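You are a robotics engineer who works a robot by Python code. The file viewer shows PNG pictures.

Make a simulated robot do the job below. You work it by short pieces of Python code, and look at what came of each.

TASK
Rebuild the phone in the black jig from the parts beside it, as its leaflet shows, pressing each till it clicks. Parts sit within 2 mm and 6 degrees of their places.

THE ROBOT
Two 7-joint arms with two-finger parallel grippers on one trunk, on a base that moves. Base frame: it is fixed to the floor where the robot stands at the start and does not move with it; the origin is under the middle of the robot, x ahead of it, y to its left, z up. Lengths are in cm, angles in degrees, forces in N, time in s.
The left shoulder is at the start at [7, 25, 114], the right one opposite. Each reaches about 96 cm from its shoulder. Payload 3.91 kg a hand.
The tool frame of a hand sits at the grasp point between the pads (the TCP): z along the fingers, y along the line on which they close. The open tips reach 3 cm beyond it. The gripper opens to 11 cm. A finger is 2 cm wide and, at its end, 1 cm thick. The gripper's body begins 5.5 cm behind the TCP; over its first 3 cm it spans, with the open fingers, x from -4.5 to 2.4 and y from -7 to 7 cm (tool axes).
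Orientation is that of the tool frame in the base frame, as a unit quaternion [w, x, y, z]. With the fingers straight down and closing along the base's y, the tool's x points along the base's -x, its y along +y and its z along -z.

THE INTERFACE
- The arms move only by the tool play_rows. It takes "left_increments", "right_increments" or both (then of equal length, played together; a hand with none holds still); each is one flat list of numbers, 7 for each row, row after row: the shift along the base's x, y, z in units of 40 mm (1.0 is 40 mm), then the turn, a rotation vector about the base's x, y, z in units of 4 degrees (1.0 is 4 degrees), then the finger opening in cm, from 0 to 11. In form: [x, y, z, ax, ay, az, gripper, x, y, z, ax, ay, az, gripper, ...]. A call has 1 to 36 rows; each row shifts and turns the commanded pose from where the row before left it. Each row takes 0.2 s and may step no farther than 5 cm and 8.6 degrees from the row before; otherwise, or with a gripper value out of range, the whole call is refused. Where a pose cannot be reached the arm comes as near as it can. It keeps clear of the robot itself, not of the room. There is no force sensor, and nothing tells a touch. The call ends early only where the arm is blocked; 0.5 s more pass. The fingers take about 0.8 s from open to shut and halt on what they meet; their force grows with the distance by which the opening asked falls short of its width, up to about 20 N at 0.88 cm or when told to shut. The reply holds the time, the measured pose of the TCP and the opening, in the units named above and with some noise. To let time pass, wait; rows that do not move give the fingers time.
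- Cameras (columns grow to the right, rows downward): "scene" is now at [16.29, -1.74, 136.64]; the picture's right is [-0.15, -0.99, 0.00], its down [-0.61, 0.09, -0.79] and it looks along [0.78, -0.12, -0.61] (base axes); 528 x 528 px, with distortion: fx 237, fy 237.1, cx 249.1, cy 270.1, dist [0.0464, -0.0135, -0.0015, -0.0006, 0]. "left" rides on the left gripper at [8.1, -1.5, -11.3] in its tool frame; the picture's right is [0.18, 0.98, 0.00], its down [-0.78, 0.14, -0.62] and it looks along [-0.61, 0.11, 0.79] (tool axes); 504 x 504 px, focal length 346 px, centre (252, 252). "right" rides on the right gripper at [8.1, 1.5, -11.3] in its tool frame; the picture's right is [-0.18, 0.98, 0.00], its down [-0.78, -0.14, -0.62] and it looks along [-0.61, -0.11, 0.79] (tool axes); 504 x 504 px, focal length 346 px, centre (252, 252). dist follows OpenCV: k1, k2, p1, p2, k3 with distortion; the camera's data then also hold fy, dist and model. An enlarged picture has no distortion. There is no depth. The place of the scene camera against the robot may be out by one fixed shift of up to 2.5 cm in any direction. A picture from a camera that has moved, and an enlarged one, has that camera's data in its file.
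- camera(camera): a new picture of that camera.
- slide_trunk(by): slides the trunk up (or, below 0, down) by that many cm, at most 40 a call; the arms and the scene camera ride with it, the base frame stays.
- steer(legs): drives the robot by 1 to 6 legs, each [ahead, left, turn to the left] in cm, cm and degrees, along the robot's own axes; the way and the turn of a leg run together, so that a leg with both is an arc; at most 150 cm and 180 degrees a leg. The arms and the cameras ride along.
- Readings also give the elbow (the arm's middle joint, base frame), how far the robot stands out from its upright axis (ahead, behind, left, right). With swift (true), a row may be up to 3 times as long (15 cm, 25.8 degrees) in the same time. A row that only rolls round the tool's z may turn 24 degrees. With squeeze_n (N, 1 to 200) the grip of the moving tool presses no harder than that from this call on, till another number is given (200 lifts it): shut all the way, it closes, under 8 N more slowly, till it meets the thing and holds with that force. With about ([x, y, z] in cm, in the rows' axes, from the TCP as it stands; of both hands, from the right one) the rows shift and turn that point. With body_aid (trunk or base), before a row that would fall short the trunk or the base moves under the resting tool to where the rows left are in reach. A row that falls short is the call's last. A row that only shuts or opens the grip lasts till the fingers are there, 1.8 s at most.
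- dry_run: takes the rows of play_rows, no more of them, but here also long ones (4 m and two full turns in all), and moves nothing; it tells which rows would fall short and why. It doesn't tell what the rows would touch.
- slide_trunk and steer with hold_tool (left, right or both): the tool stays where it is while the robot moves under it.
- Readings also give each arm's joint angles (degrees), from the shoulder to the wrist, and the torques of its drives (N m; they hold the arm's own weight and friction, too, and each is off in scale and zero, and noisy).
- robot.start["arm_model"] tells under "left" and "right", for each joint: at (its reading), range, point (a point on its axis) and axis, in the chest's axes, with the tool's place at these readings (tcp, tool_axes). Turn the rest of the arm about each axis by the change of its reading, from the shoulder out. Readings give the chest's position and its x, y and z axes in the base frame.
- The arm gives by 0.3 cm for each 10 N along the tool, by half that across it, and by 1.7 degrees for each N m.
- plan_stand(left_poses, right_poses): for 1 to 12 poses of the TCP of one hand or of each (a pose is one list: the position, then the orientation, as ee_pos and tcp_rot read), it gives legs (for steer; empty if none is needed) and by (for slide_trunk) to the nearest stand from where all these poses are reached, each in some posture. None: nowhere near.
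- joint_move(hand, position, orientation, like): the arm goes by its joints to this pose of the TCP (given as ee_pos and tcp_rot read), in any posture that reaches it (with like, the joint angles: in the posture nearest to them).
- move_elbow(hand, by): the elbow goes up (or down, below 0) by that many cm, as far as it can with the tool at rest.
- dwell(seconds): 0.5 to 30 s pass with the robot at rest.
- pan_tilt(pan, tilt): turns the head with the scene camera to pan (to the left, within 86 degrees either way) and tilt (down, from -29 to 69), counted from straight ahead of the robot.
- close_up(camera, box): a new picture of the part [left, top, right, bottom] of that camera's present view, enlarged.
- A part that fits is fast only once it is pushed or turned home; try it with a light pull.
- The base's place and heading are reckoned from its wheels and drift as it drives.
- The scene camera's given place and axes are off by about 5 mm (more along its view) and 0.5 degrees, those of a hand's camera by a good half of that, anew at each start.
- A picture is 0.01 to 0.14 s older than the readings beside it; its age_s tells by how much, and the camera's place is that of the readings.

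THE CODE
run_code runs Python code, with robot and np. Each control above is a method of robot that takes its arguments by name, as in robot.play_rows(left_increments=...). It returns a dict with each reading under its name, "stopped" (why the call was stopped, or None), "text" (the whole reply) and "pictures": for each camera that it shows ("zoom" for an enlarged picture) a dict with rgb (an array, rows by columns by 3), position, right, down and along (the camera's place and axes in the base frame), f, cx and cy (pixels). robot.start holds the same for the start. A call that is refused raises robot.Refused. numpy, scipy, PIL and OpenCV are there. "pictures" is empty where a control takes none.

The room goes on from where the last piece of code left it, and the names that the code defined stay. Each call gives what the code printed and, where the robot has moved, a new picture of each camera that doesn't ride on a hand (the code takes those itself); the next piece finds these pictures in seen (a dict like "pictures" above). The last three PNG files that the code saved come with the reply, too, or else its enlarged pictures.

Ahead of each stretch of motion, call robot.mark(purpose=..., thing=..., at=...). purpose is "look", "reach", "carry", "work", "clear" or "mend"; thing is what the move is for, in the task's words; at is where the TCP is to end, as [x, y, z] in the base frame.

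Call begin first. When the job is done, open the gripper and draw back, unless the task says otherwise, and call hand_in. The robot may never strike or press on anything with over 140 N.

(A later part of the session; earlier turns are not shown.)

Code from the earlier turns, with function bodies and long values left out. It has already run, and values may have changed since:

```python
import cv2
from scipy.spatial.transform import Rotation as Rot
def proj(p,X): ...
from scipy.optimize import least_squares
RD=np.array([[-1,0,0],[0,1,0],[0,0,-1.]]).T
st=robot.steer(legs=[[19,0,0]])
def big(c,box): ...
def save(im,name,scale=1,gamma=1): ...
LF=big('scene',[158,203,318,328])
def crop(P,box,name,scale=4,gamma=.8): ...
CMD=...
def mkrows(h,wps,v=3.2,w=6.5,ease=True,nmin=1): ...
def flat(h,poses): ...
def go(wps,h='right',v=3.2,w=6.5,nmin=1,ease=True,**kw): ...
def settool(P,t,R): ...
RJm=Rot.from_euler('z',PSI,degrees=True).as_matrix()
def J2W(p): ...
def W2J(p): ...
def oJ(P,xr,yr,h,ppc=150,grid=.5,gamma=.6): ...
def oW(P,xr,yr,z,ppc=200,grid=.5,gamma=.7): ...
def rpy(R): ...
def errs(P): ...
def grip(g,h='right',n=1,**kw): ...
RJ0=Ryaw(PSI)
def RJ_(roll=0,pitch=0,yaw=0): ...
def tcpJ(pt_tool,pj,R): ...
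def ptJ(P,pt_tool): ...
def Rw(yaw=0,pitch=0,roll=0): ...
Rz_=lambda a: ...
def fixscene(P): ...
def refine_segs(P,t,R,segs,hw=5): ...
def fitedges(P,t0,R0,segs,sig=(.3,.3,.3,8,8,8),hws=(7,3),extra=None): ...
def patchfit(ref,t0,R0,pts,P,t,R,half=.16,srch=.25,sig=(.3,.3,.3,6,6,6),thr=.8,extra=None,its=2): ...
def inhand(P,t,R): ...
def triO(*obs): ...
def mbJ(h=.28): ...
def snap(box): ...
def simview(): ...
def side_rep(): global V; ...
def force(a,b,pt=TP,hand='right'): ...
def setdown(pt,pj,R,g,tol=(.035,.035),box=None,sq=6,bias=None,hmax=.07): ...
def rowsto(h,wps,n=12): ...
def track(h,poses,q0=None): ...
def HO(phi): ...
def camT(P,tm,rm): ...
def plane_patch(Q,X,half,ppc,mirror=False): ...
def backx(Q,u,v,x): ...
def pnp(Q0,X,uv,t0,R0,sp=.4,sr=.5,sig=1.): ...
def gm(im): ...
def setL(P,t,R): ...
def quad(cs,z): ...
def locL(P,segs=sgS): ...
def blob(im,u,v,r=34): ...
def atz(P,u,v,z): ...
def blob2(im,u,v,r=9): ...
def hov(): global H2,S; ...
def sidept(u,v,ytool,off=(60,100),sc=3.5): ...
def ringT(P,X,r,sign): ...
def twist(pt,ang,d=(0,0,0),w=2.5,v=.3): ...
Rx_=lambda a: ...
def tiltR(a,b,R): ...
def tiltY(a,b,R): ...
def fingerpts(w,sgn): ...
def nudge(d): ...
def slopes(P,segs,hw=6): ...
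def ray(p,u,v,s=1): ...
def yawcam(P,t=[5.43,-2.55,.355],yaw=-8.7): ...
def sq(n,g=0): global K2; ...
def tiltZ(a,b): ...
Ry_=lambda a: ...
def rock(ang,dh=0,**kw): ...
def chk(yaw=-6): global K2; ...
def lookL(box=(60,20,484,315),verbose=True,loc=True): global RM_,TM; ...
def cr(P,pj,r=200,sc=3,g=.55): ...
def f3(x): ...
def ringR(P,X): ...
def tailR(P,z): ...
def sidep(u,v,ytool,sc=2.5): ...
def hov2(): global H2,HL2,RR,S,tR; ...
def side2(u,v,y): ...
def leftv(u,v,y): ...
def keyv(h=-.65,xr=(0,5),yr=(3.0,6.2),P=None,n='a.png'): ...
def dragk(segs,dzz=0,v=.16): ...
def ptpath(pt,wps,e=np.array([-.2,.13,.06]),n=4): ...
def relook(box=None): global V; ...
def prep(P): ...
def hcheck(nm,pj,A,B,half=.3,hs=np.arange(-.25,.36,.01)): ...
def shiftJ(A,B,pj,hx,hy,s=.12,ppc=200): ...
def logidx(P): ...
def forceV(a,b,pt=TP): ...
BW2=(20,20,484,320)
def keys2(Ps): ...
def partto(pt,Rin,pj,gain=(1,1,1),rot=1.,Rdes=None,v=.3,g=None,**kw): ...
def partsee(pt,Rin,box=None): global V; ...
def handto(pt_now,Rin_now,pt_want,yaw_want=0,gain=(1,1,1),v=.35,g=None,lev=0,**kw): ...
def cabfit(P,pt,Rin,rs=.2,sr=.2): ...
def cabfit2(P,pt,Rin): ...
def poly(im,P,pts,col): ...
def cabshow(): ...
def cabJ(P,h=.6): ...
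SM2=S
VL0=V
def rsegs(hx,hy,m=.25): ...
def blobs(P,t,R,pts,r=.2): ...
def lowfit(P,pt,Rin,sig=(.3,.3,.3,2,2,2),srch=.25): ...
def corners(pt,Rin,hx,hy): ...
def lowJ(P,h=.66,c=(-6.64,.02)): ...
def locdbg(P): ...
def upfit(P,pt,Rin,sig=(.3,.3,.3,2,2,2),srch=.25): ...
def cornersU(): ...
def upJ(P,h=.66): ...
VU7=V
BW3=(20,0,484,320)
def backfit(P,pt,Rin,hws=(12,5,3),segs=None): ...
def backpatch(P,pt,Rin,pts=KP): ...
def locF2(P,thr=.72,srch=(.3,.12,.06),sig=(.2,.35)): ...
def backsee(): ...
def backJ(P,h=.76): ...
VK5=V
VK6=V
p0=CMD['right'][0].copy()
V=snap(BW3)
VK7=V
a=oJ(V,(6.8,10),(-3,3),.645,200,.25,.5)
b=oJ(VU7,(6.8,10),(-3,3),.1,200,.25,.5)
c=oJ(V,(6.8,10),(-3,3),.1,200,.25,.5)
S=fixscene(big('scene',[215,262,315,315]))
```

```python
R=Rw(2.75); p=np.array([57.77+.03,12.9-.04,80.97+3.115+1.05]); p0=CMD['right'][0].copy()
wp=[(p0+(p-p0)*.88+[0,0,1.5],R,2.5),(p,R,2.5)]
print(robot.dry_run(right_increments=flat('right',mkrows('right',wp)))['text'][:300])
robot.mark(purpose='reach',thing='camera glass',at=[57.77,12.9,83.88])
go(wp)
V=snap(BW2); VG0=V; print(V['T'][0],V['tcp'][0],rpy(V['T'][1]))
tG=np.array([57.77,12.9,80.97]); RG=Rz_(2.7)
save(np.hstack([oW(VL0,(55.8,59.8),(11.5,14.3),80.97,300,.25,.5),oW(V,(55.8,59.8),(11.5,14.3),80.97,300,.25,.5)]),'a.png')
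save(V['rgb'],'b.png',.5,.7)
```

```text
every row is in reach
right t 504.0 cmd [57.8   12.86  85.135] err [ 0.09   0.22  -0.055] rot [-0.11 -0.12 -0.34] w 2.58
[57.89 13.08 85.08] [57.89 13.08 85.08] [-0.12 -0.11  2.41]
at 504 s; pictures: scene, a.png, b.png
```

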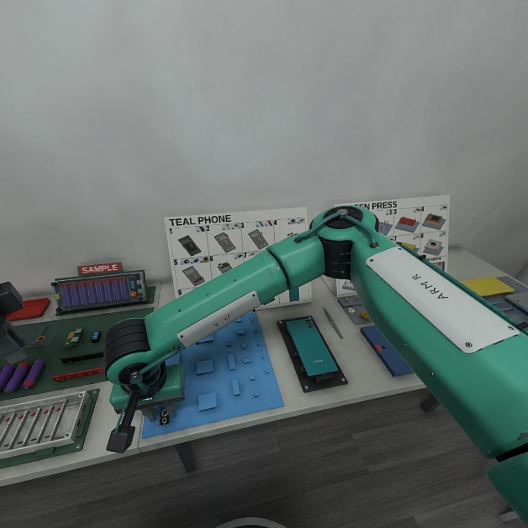

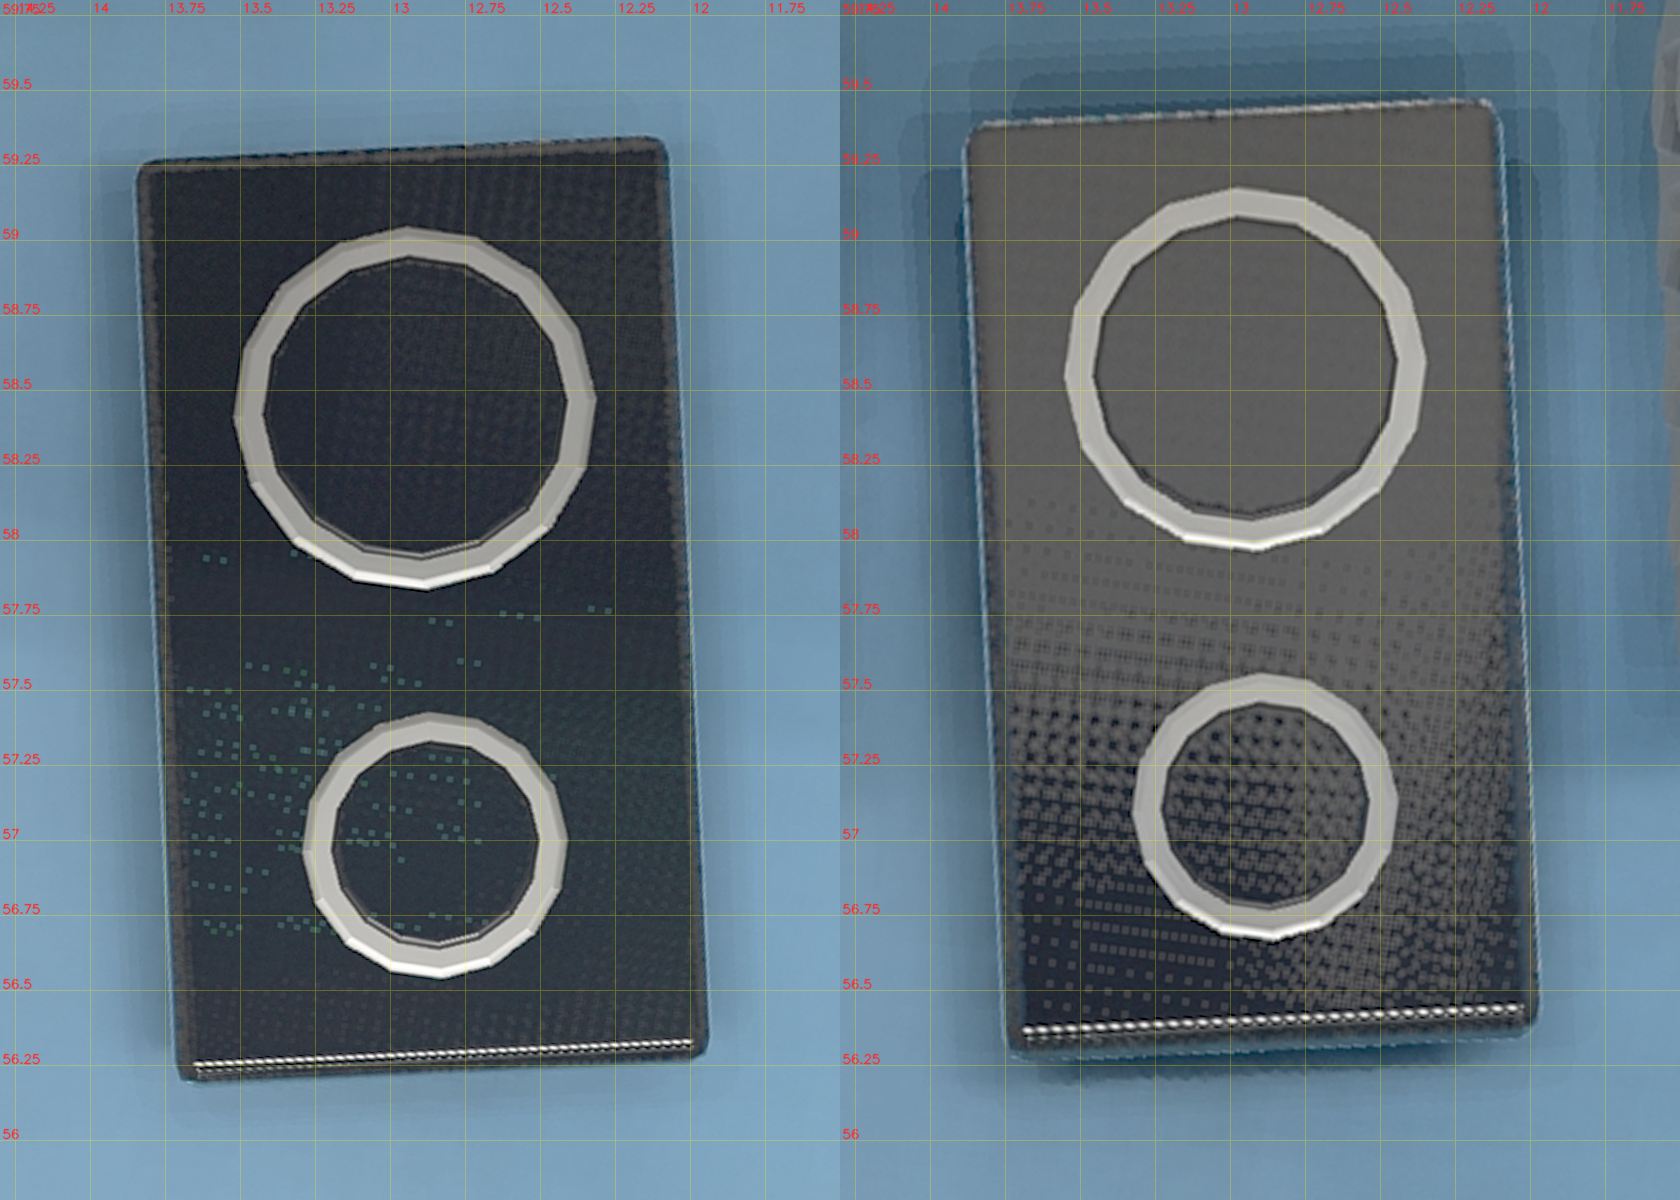

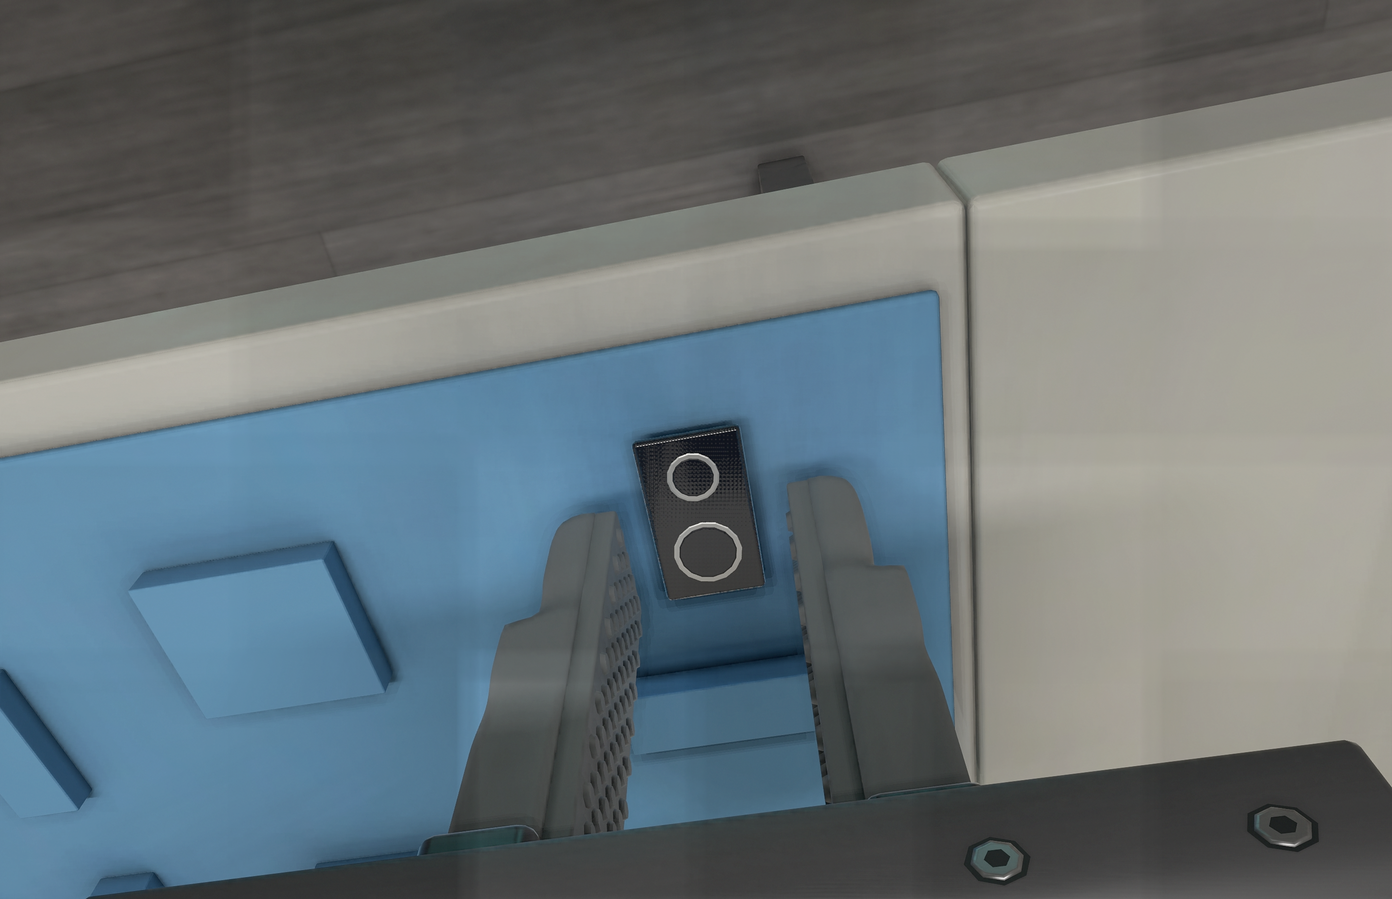

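```python
tG0=np.array([57.775,12.895,80.98]); RG0=Rz_(2.7)
def ringpts(P,t,R,c,r,w=.13):
    out=[]; s=np.linspace(-w,w,53); g=P['rgb'].astype(np.float32).min(2)
    for a in np.radians(np.arange(0,360,7.5)):
        G=t+(np.array([c[0],c[1],.02])+(r+s)[:,None]*[np.cos(a),np.sin(a),0])@R.T; uv=proj(P,G).astype(np.float32)-.5
        pr=cv2.remap(g,uv[None,:,0],uv[None,:,1],cv2.INTER_CUBIC)[0]; lo=np.percentile(pr,25); hi=np.percentile(pr,85)
        if hi-lo<25: continue
        wt=np.clip((pr-lo-.4*(hi-lo))/(.2*(hi-lo)),0,1); wid=wt.sum()*(s[1]-s[0])
        if not .06<wid<.13 or wt[0]>0 or wt[-1]>0: continue
        out.append((wt@(uv+.5))/wt.sum())
    return np.array(out)
def onpart(P,uv,t,R,z=.02):
    o=np.array(P['position']); d=(uv[:,:1]-P['cx'])/P['f']*np.array(P['right'])+(uv[:,1:]-P['cy'])/P['f']*np.array(P['down'])+np.array(P['along'])
    o=(o-t)@R; d=d@R; return o+d*((z-o[2])/d[:,2:])
RNG=[]
for c,r in(((.665,0),.55),((-.795,0),.39)):
    X=onpart(VL0,ringpts(VL0,tG0,RG0,c,r),tG0,RG0); s=least_squares(lambda x:np.linalg.norm(X[:,:2]-x[:2],axis=1)-x[2],[c[0],c[1],r]); print(len(X),s.x,s.fun.std()); RNG.append((s.x[:2],s.x[2]))
for s in refine_segs(VL0,tG0,RG0,rsegs(1.535,.88,.15),hw=5): print(np.round(s[0],3),np.round(s[1],3))
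def glassfit(P,t0,R0,sig=(.3,.3,.3,1,1,3)):
    t,R=t0,R0; x=np.zeros(6)
    for w in(.22,.13,.11):
        E=[ringpts(P,t,R,c,r,w) for c,r in RNG]
        def f(x):
            R=Rot.from_rotvec(np.radians(x[3:])).as_matrix()@R0; t=t0+x[:3]
            return np.r_[np.concatenate([(np.linalg.norm(onpart(P,e,t,R)[:,:2]-c,axis=1)-r)/.005 for e,(c,r) in zip(E,RNG) if len(e)]),x/np.array(sig)]
        s=least_squares(f,x,loss='soft_l1'); x=s.x; R=Rot.from_rotvec(np.radians(x[3:])).as_matrix()@R0; t=t0+x[:3]
    print('rings',[len(e) for e in E],'d',x.round(3),'sd',np.sqrt(np.diag(np.linalg.inv(s.jac.T@s.jac))).round(3)); return t,R
t1,R1=glassfit(V,tG0+[.13,.03,0],RG0,sig=(.3,.3,.3,.3,.3,3)); ptG,RinG=inhand(V,t1,R1)
```

```text
48 [ 0.657 -0.008  0.548] 0.003970326255019065
48 [-0.799 -0.005  0.388] 0.0032689653361581907
[ 1.531 -0.73   0.   ] [1.532 0.73  0.   ]
[-1.558 -0.73   0.   ] [-1.545  0.73   0.   ]
[-1.385  0.889  0.   ] [1.385 0.885 0.   ]
[-1.385 -0.89   0.   ] [ 1.385 -0.892  0.   ]
rings [48, 48] d [-0.045  0.007  0.066 -0.093  0.2   -0.014] sd [0.017 0.003 0.031 0.25  0.231 0.077]
in hand [ 0.044 -0.138  4.034] [0.03 0.32 0.28]
at 504 s; pictures: none, as the robot has not moved
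```

```python
handto(ptG+[0,0,.03],RinG,(0,0,2.93),0,g=2.25,v=.45)
V=snap(BW2); VG1=V; tt,RT=V['T']
t1,R1=patchfit(VG0,t1,R1,[(.657,0,.02,.62),(-.8,0,.02,.47)],V,tt+RT@np.array([0,0,2.93]),RT@RD.T,srch=.3,sig=(.3,.3,.1,.3,.3,1),thr=.5)
t1,R1=glassfit(V,t1,R1,sig=(.3,.3,.3,.3,.3,3)); ptG,RinG=inhand(V,t1,R1)
save(V['rgb'][650:1450,900:2000],'a.png',1.4,.6)
```

```text
patches 2 [0.98, 0.97] res [0.0, 0.0] d [ 0.119  0.064  0.034  0.002 -0.035 -0.003] sd [0.03  0.003 0.052 0.3   0.28  0.138]
rings [48, 48] d [-0.024  0.002  0.04  -0.209  0.295 -0.032] sd [0.018 0.002 0.03  0.271 0.23  0.075]
in hand [-0.099  0.062  2.856] [-0.19  0.27 -0.04]
at 506 s; pictures: scene, a.png
```

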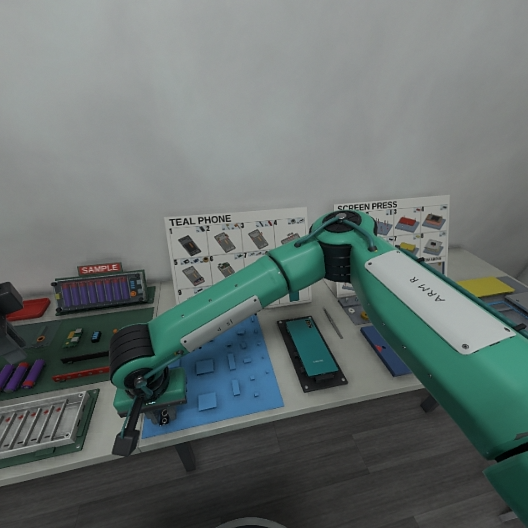

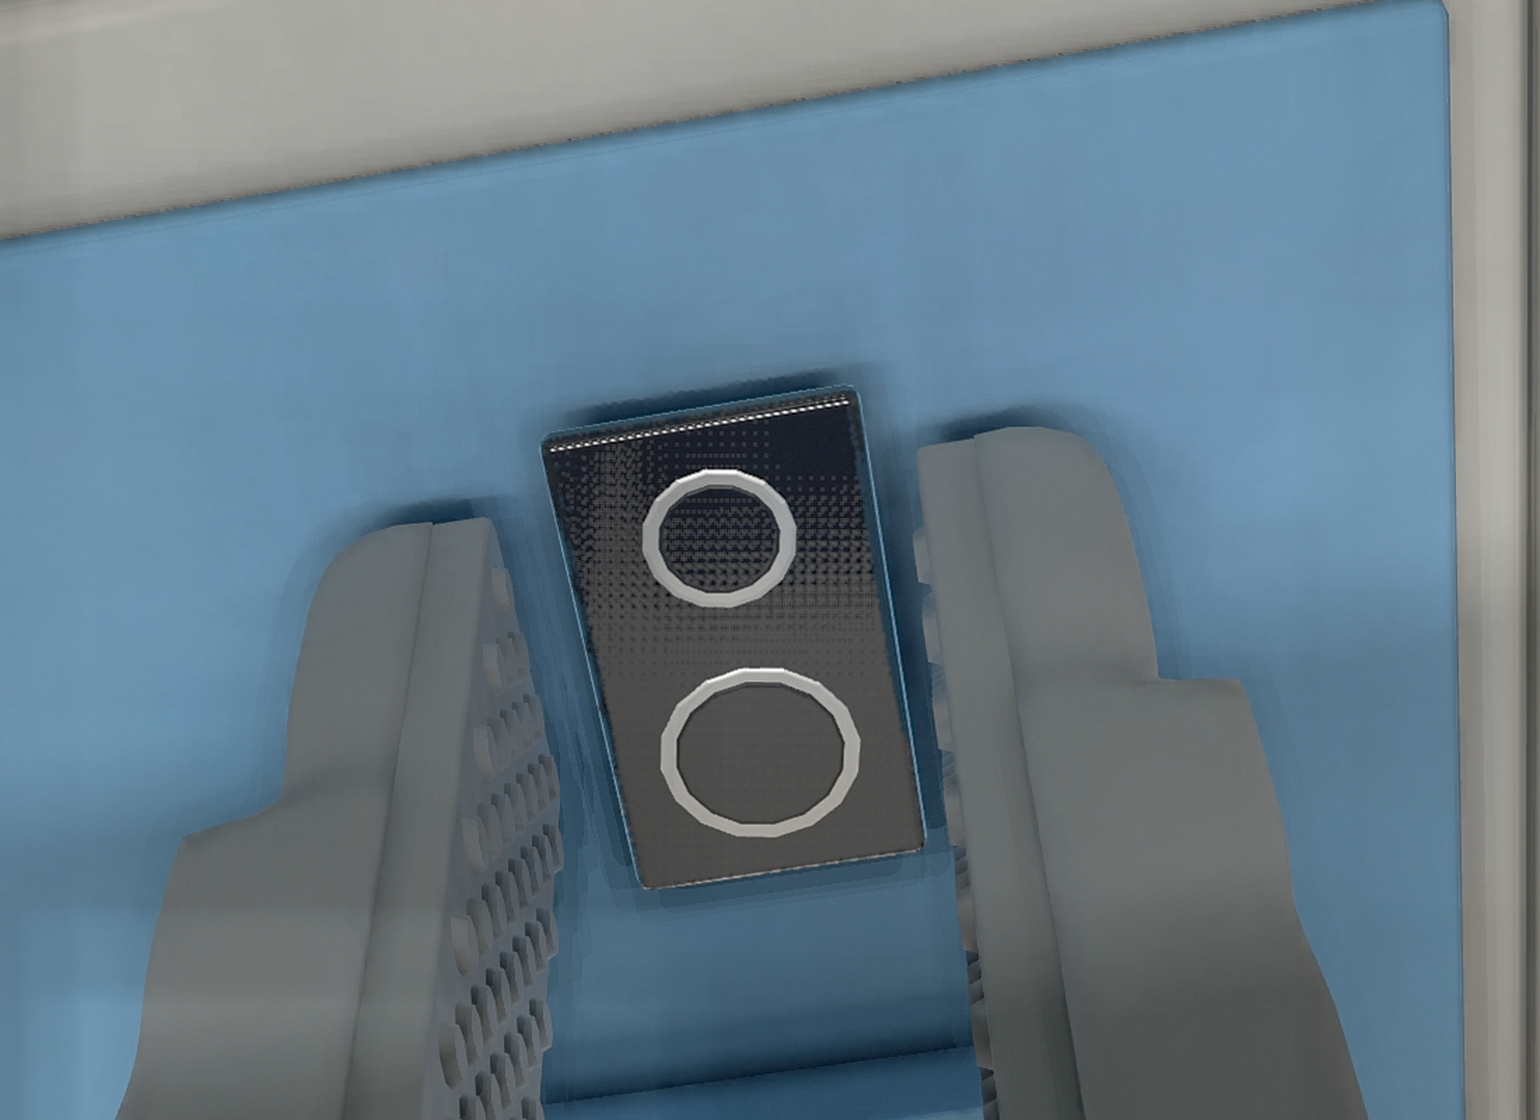

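```python
def glassin(P,pt,Rin,sig=(.3,.3,.15,3,1,3)):
    tt,RT=P['T']; t1,R1=glassfit(P,tt+RT@pt,RT@Rin,sig); return inhand(P,t1,R1)
grip(0,squeeze_n=6); V=snap(BW2); VG2=V; ptG,RinG=glassin(V,ptG*[1,0,1],RinG)
tgtG=np.array([6.30,-2.55])
ok=2.7<ptG[2]<2.99 and abs(Rot.from_matrix(RD@RinG).as_euler('xyz',degrees=True)).max()<5 and st['right_width']>1.6
if ok:
    robot.mark(purpose='carry',thing='camera glass',at=[float(x) for x in J2W(tcpJ(ptG,[tgtG[0],tgtG[1],.95],RJ0))])
    go([(CMD['right'][0]+[0,0,1.0],None,None)],v=.5)
    V=snap(BW2); VG3=V; ptG,RinG=glassin(V,ptG,RinG)
save(V['rgb'][650:1450,900:2000],'a.png',1.4,.6)
```

```text
right t 506.5 cmd [57.763 12.72  84.001] err [-0.223  0.21  -0.071] rot [ 0.01 -0.23 -0.28] w 1.77
rings [48, 48] d [ 0.036  0.02   0.058 -6.986  0.174  0.19 ] sd [0.019 0.002 0.032 0.364 0.241 0.074]
in hand [-0.136  0.018  2.798] [-7.16  0.78  0.12]
at 507 s; pictures: scene, a.png
```

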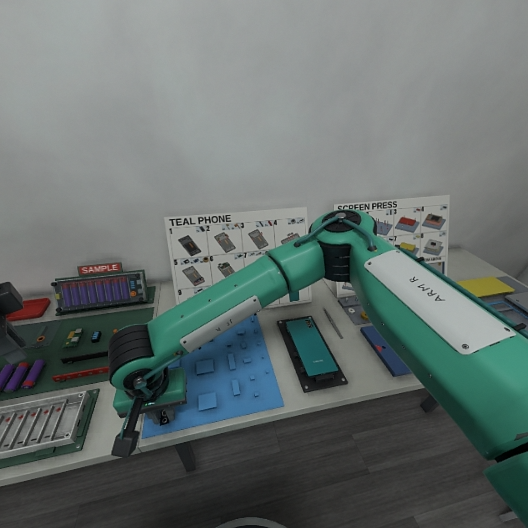

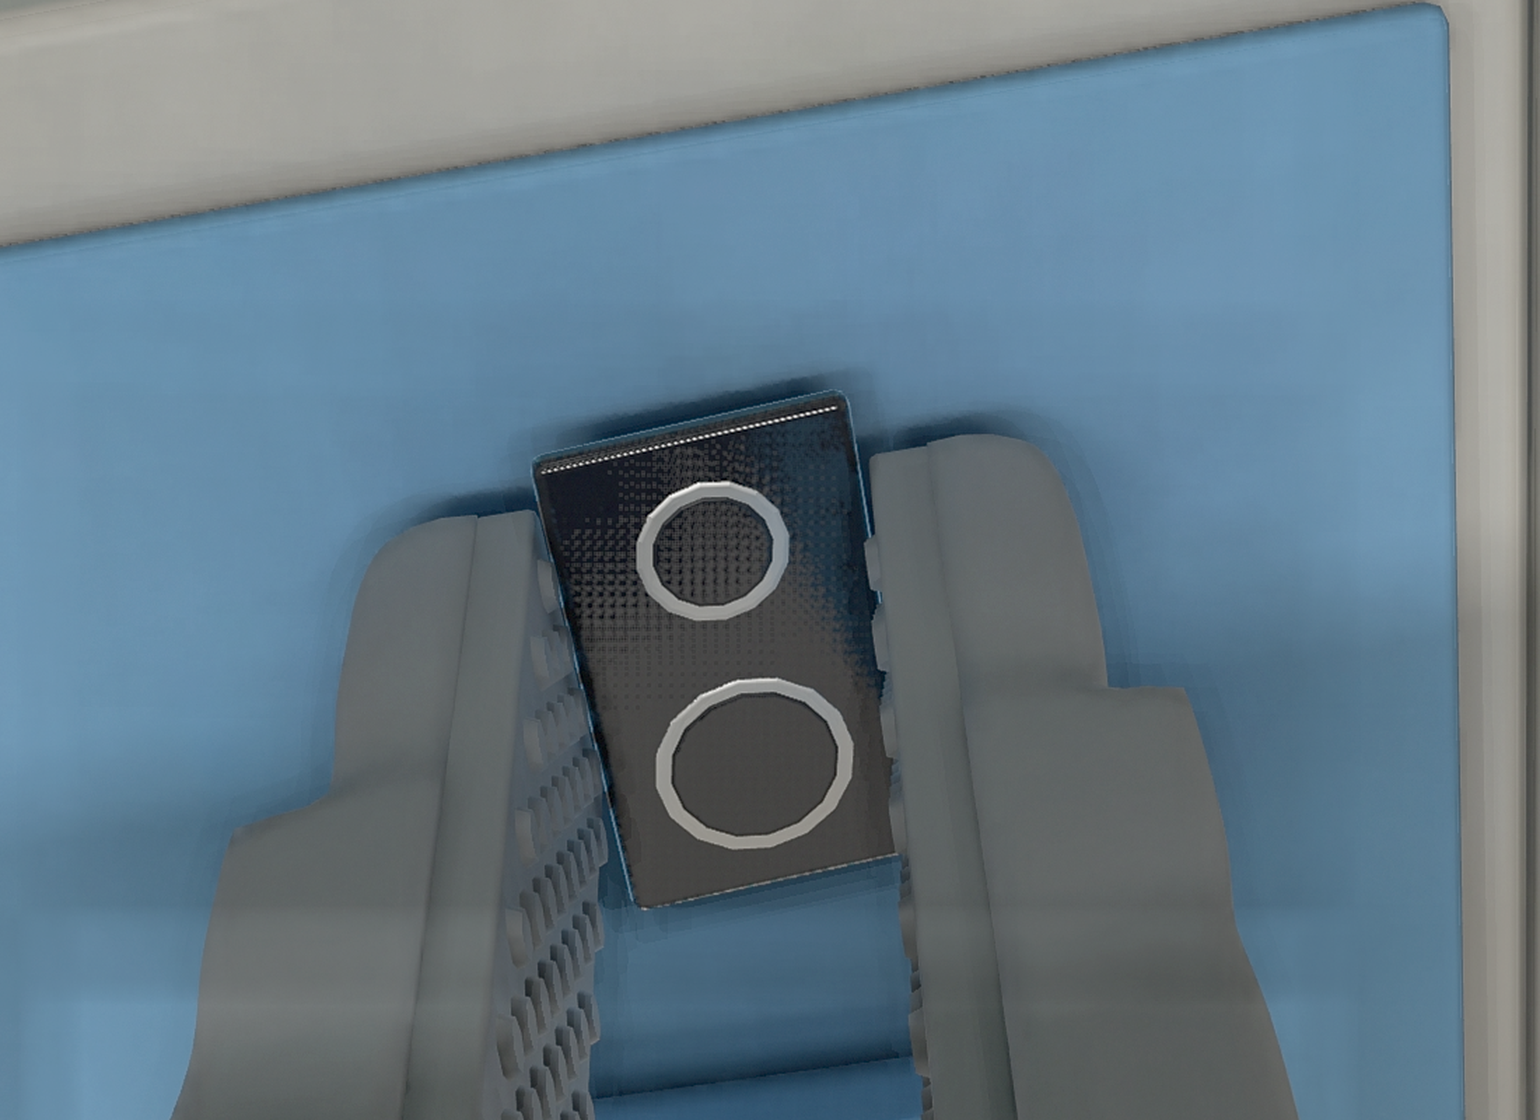

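```python
robot.mark(purpose='carry',thing='camera glass',at=[float(x) for x in J2W(tcpJ(ptG,[tgtG[0],tgtG[1],1.0],RJ0))])
go([(CMD['right'][0]+[0,0,1.0],None,None)],v=.5)
V=snap(BW2); VG3=V; p_,R_=glassin(V,ptG,RinG)
if np.abs(p_-ptG).max()<.05 and np.degrees(Rot.from_matrix(R_@RinG.T).magnitude())<2:
    ptG,RinG=p_,R_
    R=RJ_(0,-.4,-.3)
    p=J2W(tcpJ(ptG,[tgtG[0]+.1,tgtG[1]+.0,2.6],R))-np.array([-.12,.05,-.03]); p0=CMD['right'][0].copy()
    go([(p0+(p-p0)*.1+[0,0,2.0],None,None),(p0+(p-p0)*.9+[0,0,1.0],R,None),(p,R,None)],v=2.9)
    V=snap(BW3); VG4=V; ptG,RinG=glassin(V,ptG,RinG); print(ptJ(V,ptG))
save(V['rgb'],'a.png',.65,.6)
```

```text
right t 507.6 cmd [57.763 12.72  85.001] err [-0.083  0.08  -0.011] rot [ 0.12 -0.23 -0.28] w 1.77
rings [48, 48] d [ 0.     0.    -0.001 -0.093 -0.004 -0.006] sd [0.019 0.002 0.032 0.366 0.242 0.077]
in hand [-0.136  0.018  2.798] [-7.26  0.78  0.11]
right t 511.4 cmd [ 75.373 -24.647  87.207] err [-0.133  0.067  0.023] rot [ 0.   -0.4  -0.28] w 1.77
rings [48, 48] d [ 0.001 -0.     0.002  0.106  0.029 -0.016] sd [0.02  0.002 0.032 0.362 0.244 0.077]
in hand [-0.137  0.018  2.796] [-7.15  0.81  0.09]
[ 6.408 -2.534  2.656]
at 511 s; pictures: scene, a.png
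```

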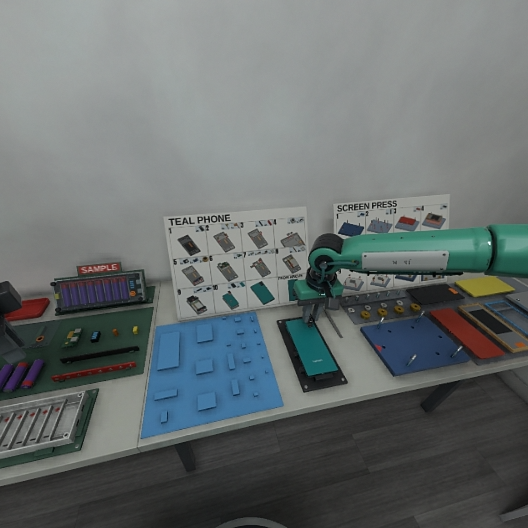

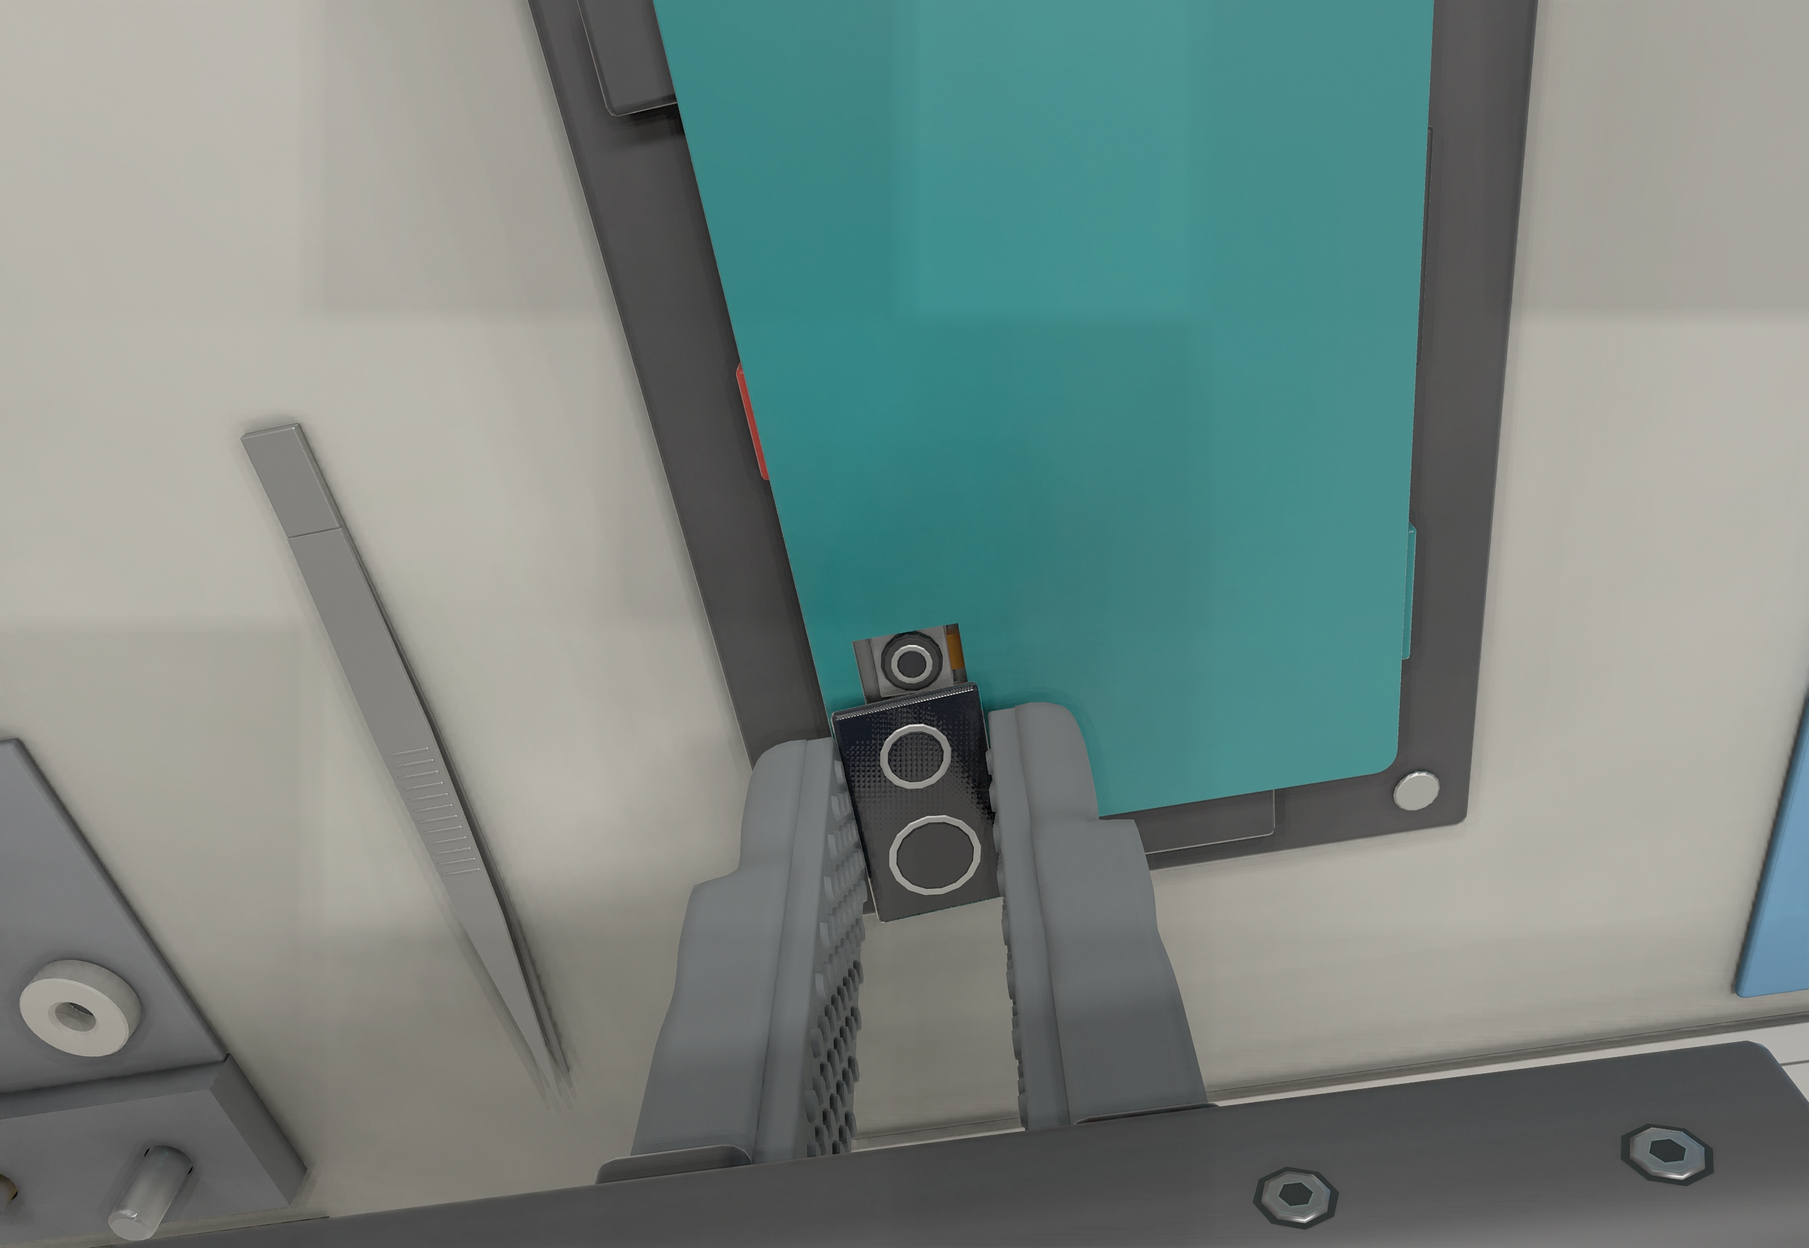

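```python
tKJ=J2W((.10,.005,.645)); RKJ=RJm@Rz_(.08)
KS3=[((8.1,-.4,0),(8.1,3.3,0)),((-.5,3.8,0),(4.2,3.8,0)),((6.7,3.8,0),(7.7,3.8,0)),((-1,-3.8,0),(1.2,-3.8,0)),((3.0,-3.8,0),(5.0,-3.8,0))]
def locK(P,segs=None,hws=(22,8,3)):
    t0,R0=P['prior']; settool(P,t0,R0)
    t1,R1=fitedges(P,tKJ,RKJ,segs or KS3,sig=(.3,.3,.3,.15,.15,2),hws=hws)
    D=RKJ@R1.T; settool(P,tKJ+D@(t0-t1),D@R0)
def glasssee():
    print(ptJ(V,ptG),Rot.from_matrix(RJm.T@V['T'][1]@RinG).as_euler('xyz',degrees=True),'e',errs(V)[0],'tips',ptJ(V,[0,1,3.115])[2].round(3),ptJ(V,[0,-1,3.115])[2].round(3)); return ptJ(V,ptG)
locK(V); glasssee()
a=oJ(V,(4.2,6.4),(-4.2,-1.2),.665,280,.25,.5); b=oJ(V,(4.2,6.4),(-4.2,-1.2),.505,280,.25,.5); c=oJ(V,(6.4,8.6),(-1.5,4.5),.645,280,.25,.5)
save(np.vstack([np.hstack([a,b]),c[:,:a.shape[1]*2]]),'a.png')
```

```text
edges d [-0.061  0.024 -0.002 -0.207 -0.322 -0.31 ] sd [0.002 0.001 0.002 0.078 0.03  0.008] res 0.08
[ 6.492 -2.535  2.613] [-6.946  0.32  -0.175] e [-0.033  0.059 -0.019] tips 2.297 2.29
at 511 s; pictures: a.png
```

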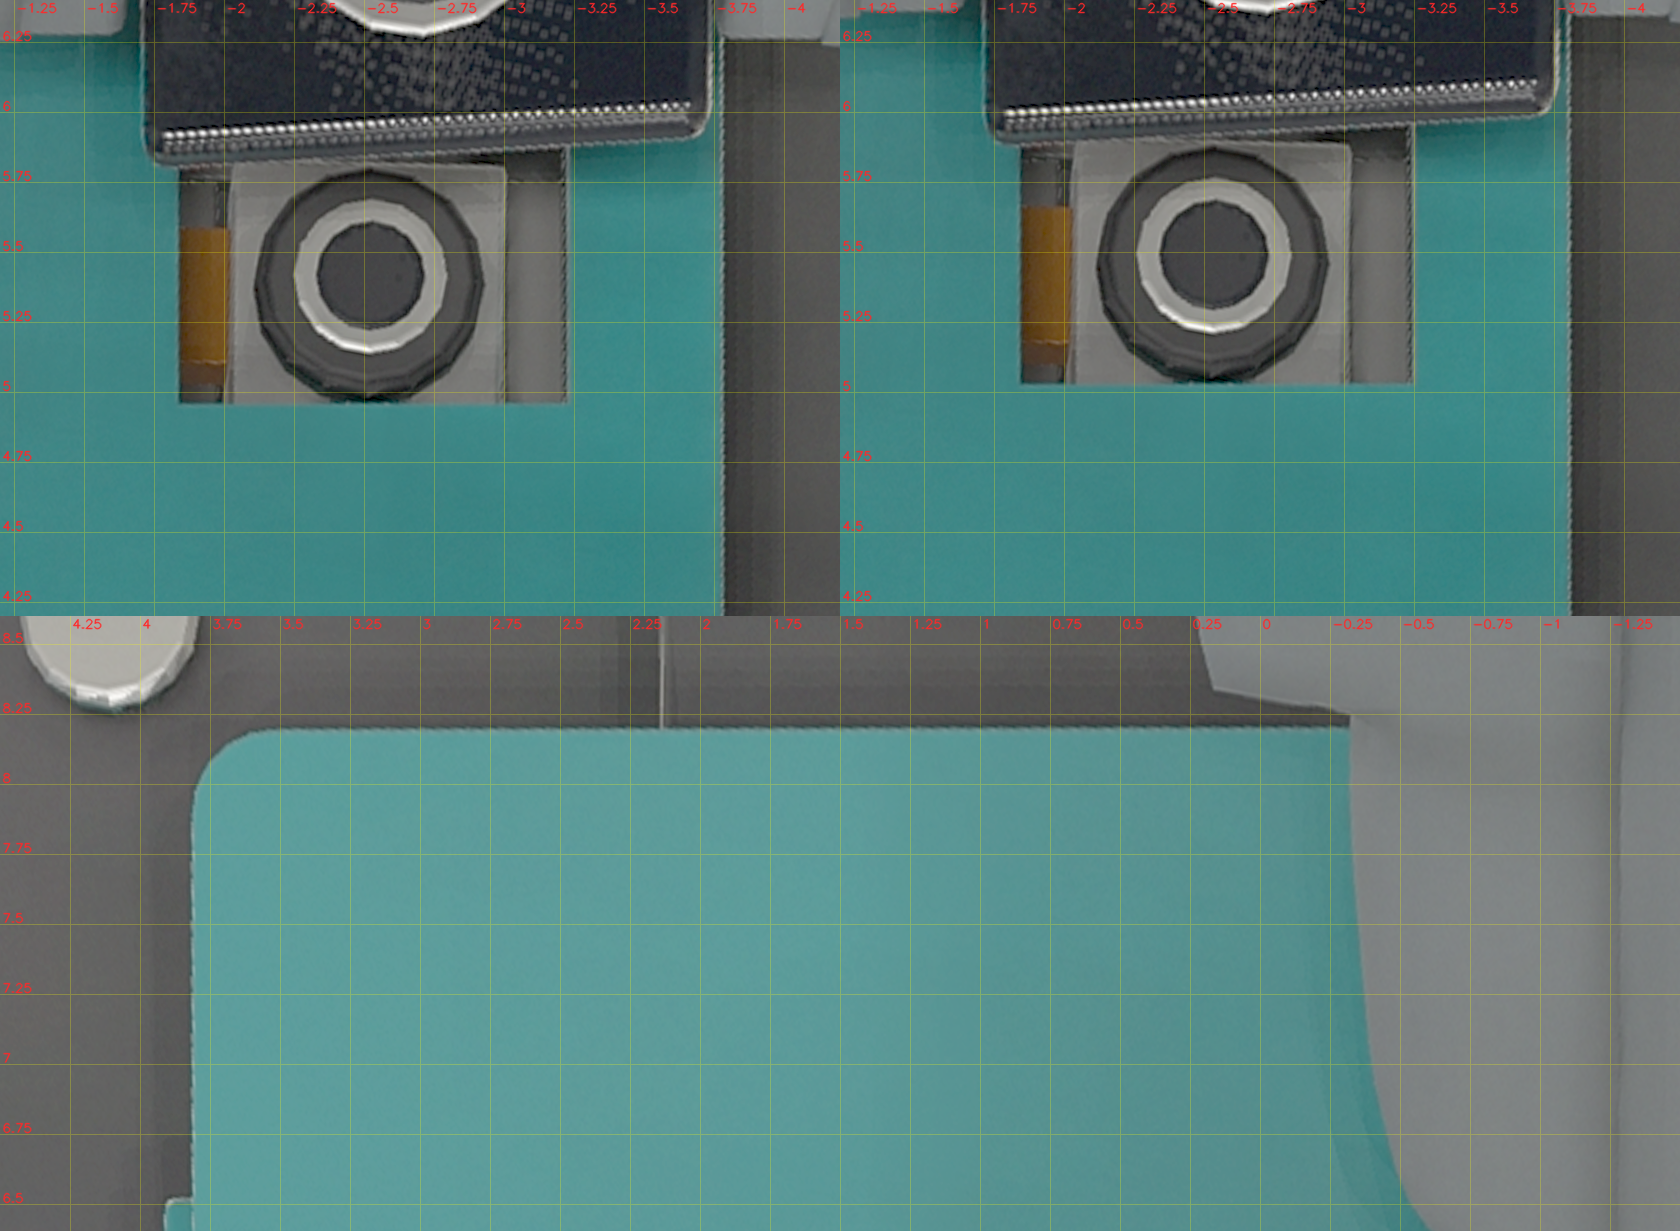

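```python
tgtG=np.array([6.305,-2.52]); RdG=RJm@Rz_(.05)@Ry_(.2)@Rx_(-7.0)
partto(ptG,RinG,(tgtG[0],tgtG[1],1.1),Rdes=RdG,rot=.8,v=.5)
KS4=[((8.1,-.2,0),(8.1,3.3,0)),((-.3,3.8,0),(4.2,3.8,0)),((6.7,3.8,0),(7.7,3.8,0)),((-1,-3.8,0),(1.2,-3.8,0)),((3.0,-3.8,0),(4.6,-3.8,0))]
V=snap(BW3); VG5=V; locK(V,KS4); q=glasssee(); glassin(V,ptG,RinG)
save(V['rgb'][500:1600,900:2400],'a.png',1.1,.6)
```

```text
edges d [-0.143  0.066 -0.016 -0.189 -0.285 -0.22 ] sd [0.002 0.001 0.002 0.074 0.026 0.007] res 0.08
[ 6.241 -2.549  1.104] [-6.966  0.284 -0.265] e [-0.093  0.027 -0.015] tips 0.787 0.781
rings [48, 48] d [-0.001 -0.     0.002  0.008  0.012  0.005] sd [0.02  0.002 0.033 0.365 0.244 0.078]
in hand [-0.136  0.018  2.795] [-7.14  0.82  0.1 ]
at 513 s; pictures: scene, a.png
```

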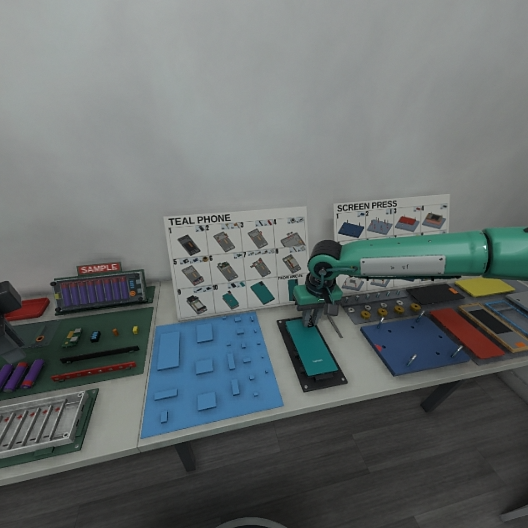

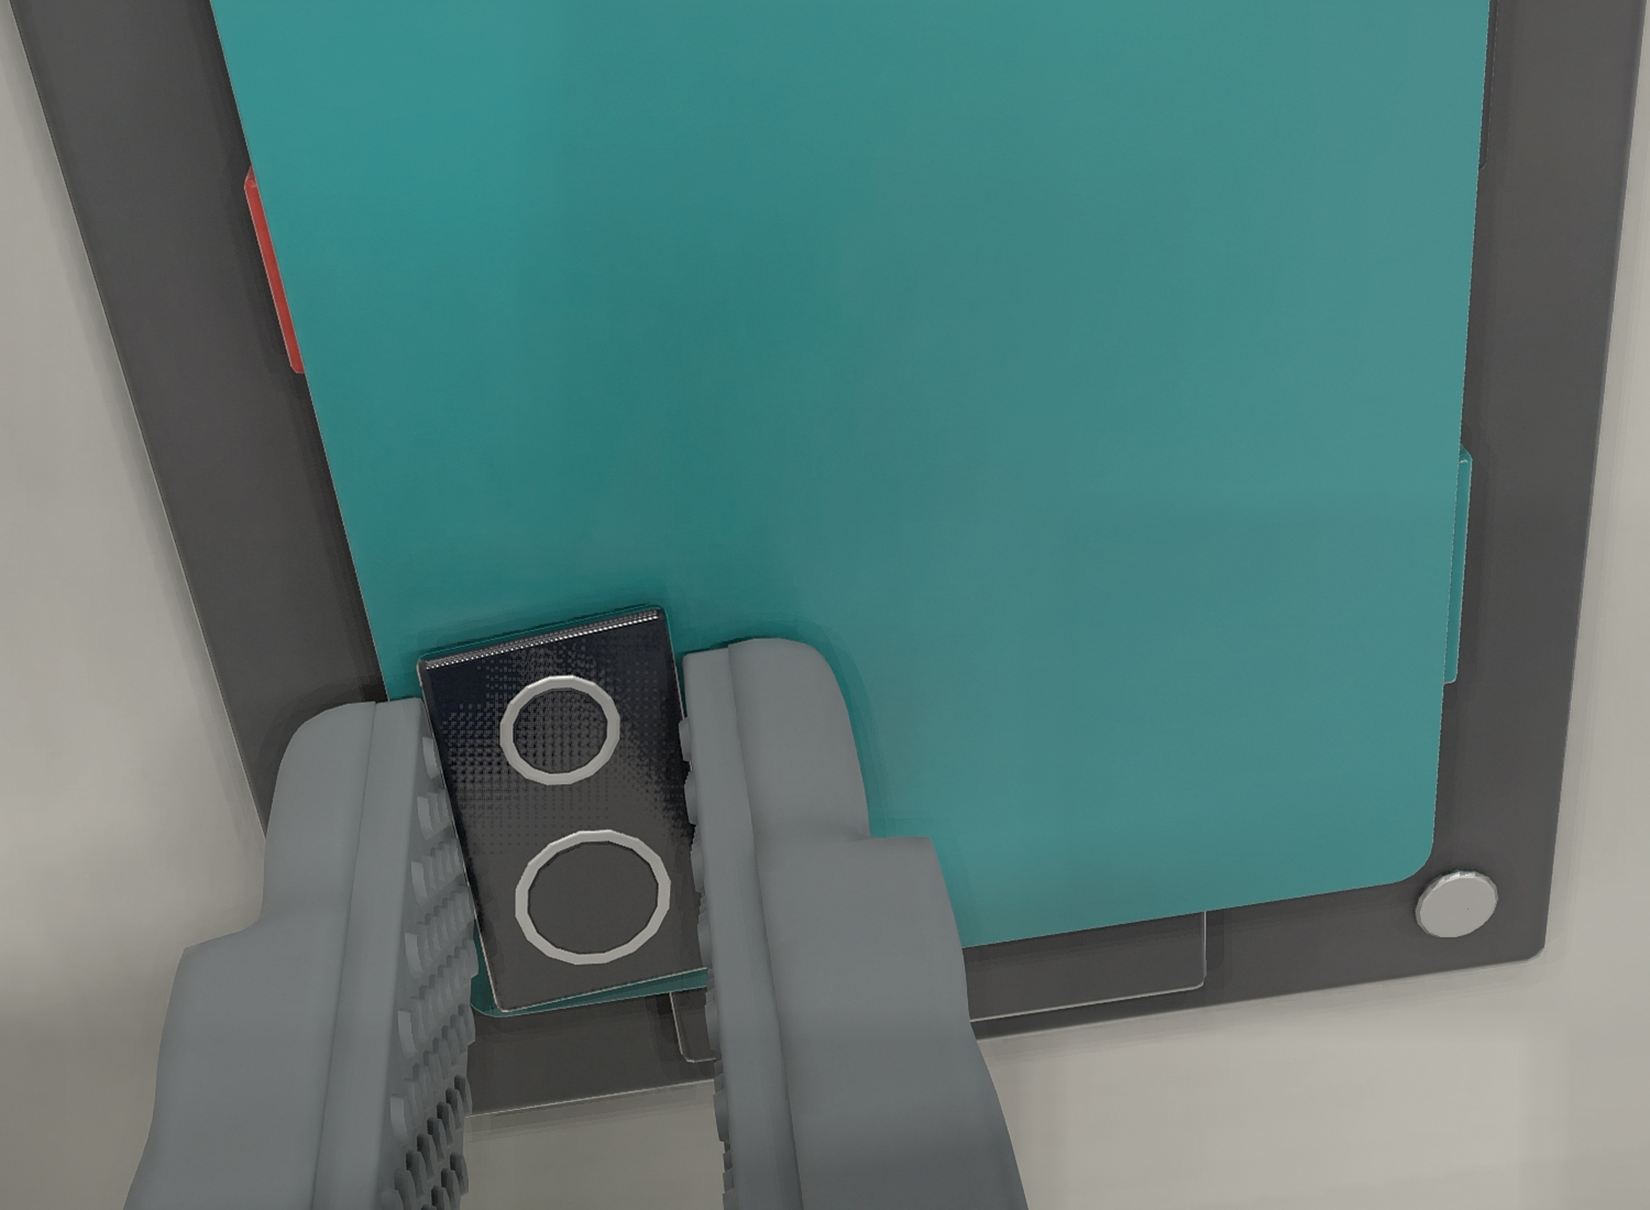

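```python
tgtG=np.array([6.29,-2.52])
partto(ptG,RinG,(tgtG[0],tgtG[1],1.0),Rdes=RdG,gain=(.8,.8,1),rot=.6,v=.3,nmin=2)
V=snap(BW3); VG6=V; locK(V,KS4); ptG,RinG=glassin(V,ptG,RinG); q=glasssee()
def glassJ(P,h=.9,sig=(.3,.3,.15,3,1,3)):
    t1,R1=glassfit(P,J2W((6.3,-2.54,h)),RJm,sig); print('glass',W2J(t1),Rot.from_matrix(RJm.T@R1).as_euler('xyz',degrees=True).round(2)); return t1,R1
if abs(q[0]-tgtG[0])<.06 and abs(q[1]-tgtG[1])<.06 and q[2]<1.06:
    robot.mark(purpose='clear',thing='camera glass',at=[float(x) for x in CMD['right'][0]+[0,0,.5]])
    grip(2.2,squeeze_n=6); V=snap(BW3); VG7=V; locK(V,KS4); glassJ(V)
save(V['rgb'][500:1600,900:2400],'a.png',1.1,.6)
```

```text
edges d [-0.138  0.094 -0.047 -0.15  -0.181 -0.161] sd [0.002 0.001 0.002 0.077 0.026 0.007] res 0.08
rings [48, 48] d [-0.001 -0.001  0.001 -0.011 -0.004 -0.003] sd [0.02  0.002 0.033 0.37  0.245 0.079]
in hand [-0.136  0.017  2.795] [-7.16  0.81  0.09]
[ 6.247 -2.523  1.048] [-7.021  0.292  0.246] e [-0.122  0.029  0.032] tips 0.729 0.724
right t 513.7 cmd [ 75.216 -24.614  85.59 ] err [-0.216 -0.006 -0.   ] rot [ 0.05 -0.14  0.04] w 2.25
edges d [-0.137 -0.025 -0.002 -0.195 -0.266 -0.066] sd [0.002 0.001 0.003 0.091 0.026 0.007] res 0.17
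rings [48, 48] d [-0.006  0.013  0.094 -0.139  0.405  0.543] sd [0.02  0.002 0.033 0.358 0.246 0.078]
glass [ 6.295 -2.526  0.994] [-0.12  0.41  0.54]
at 514 s; pictures: scene, a.png
```

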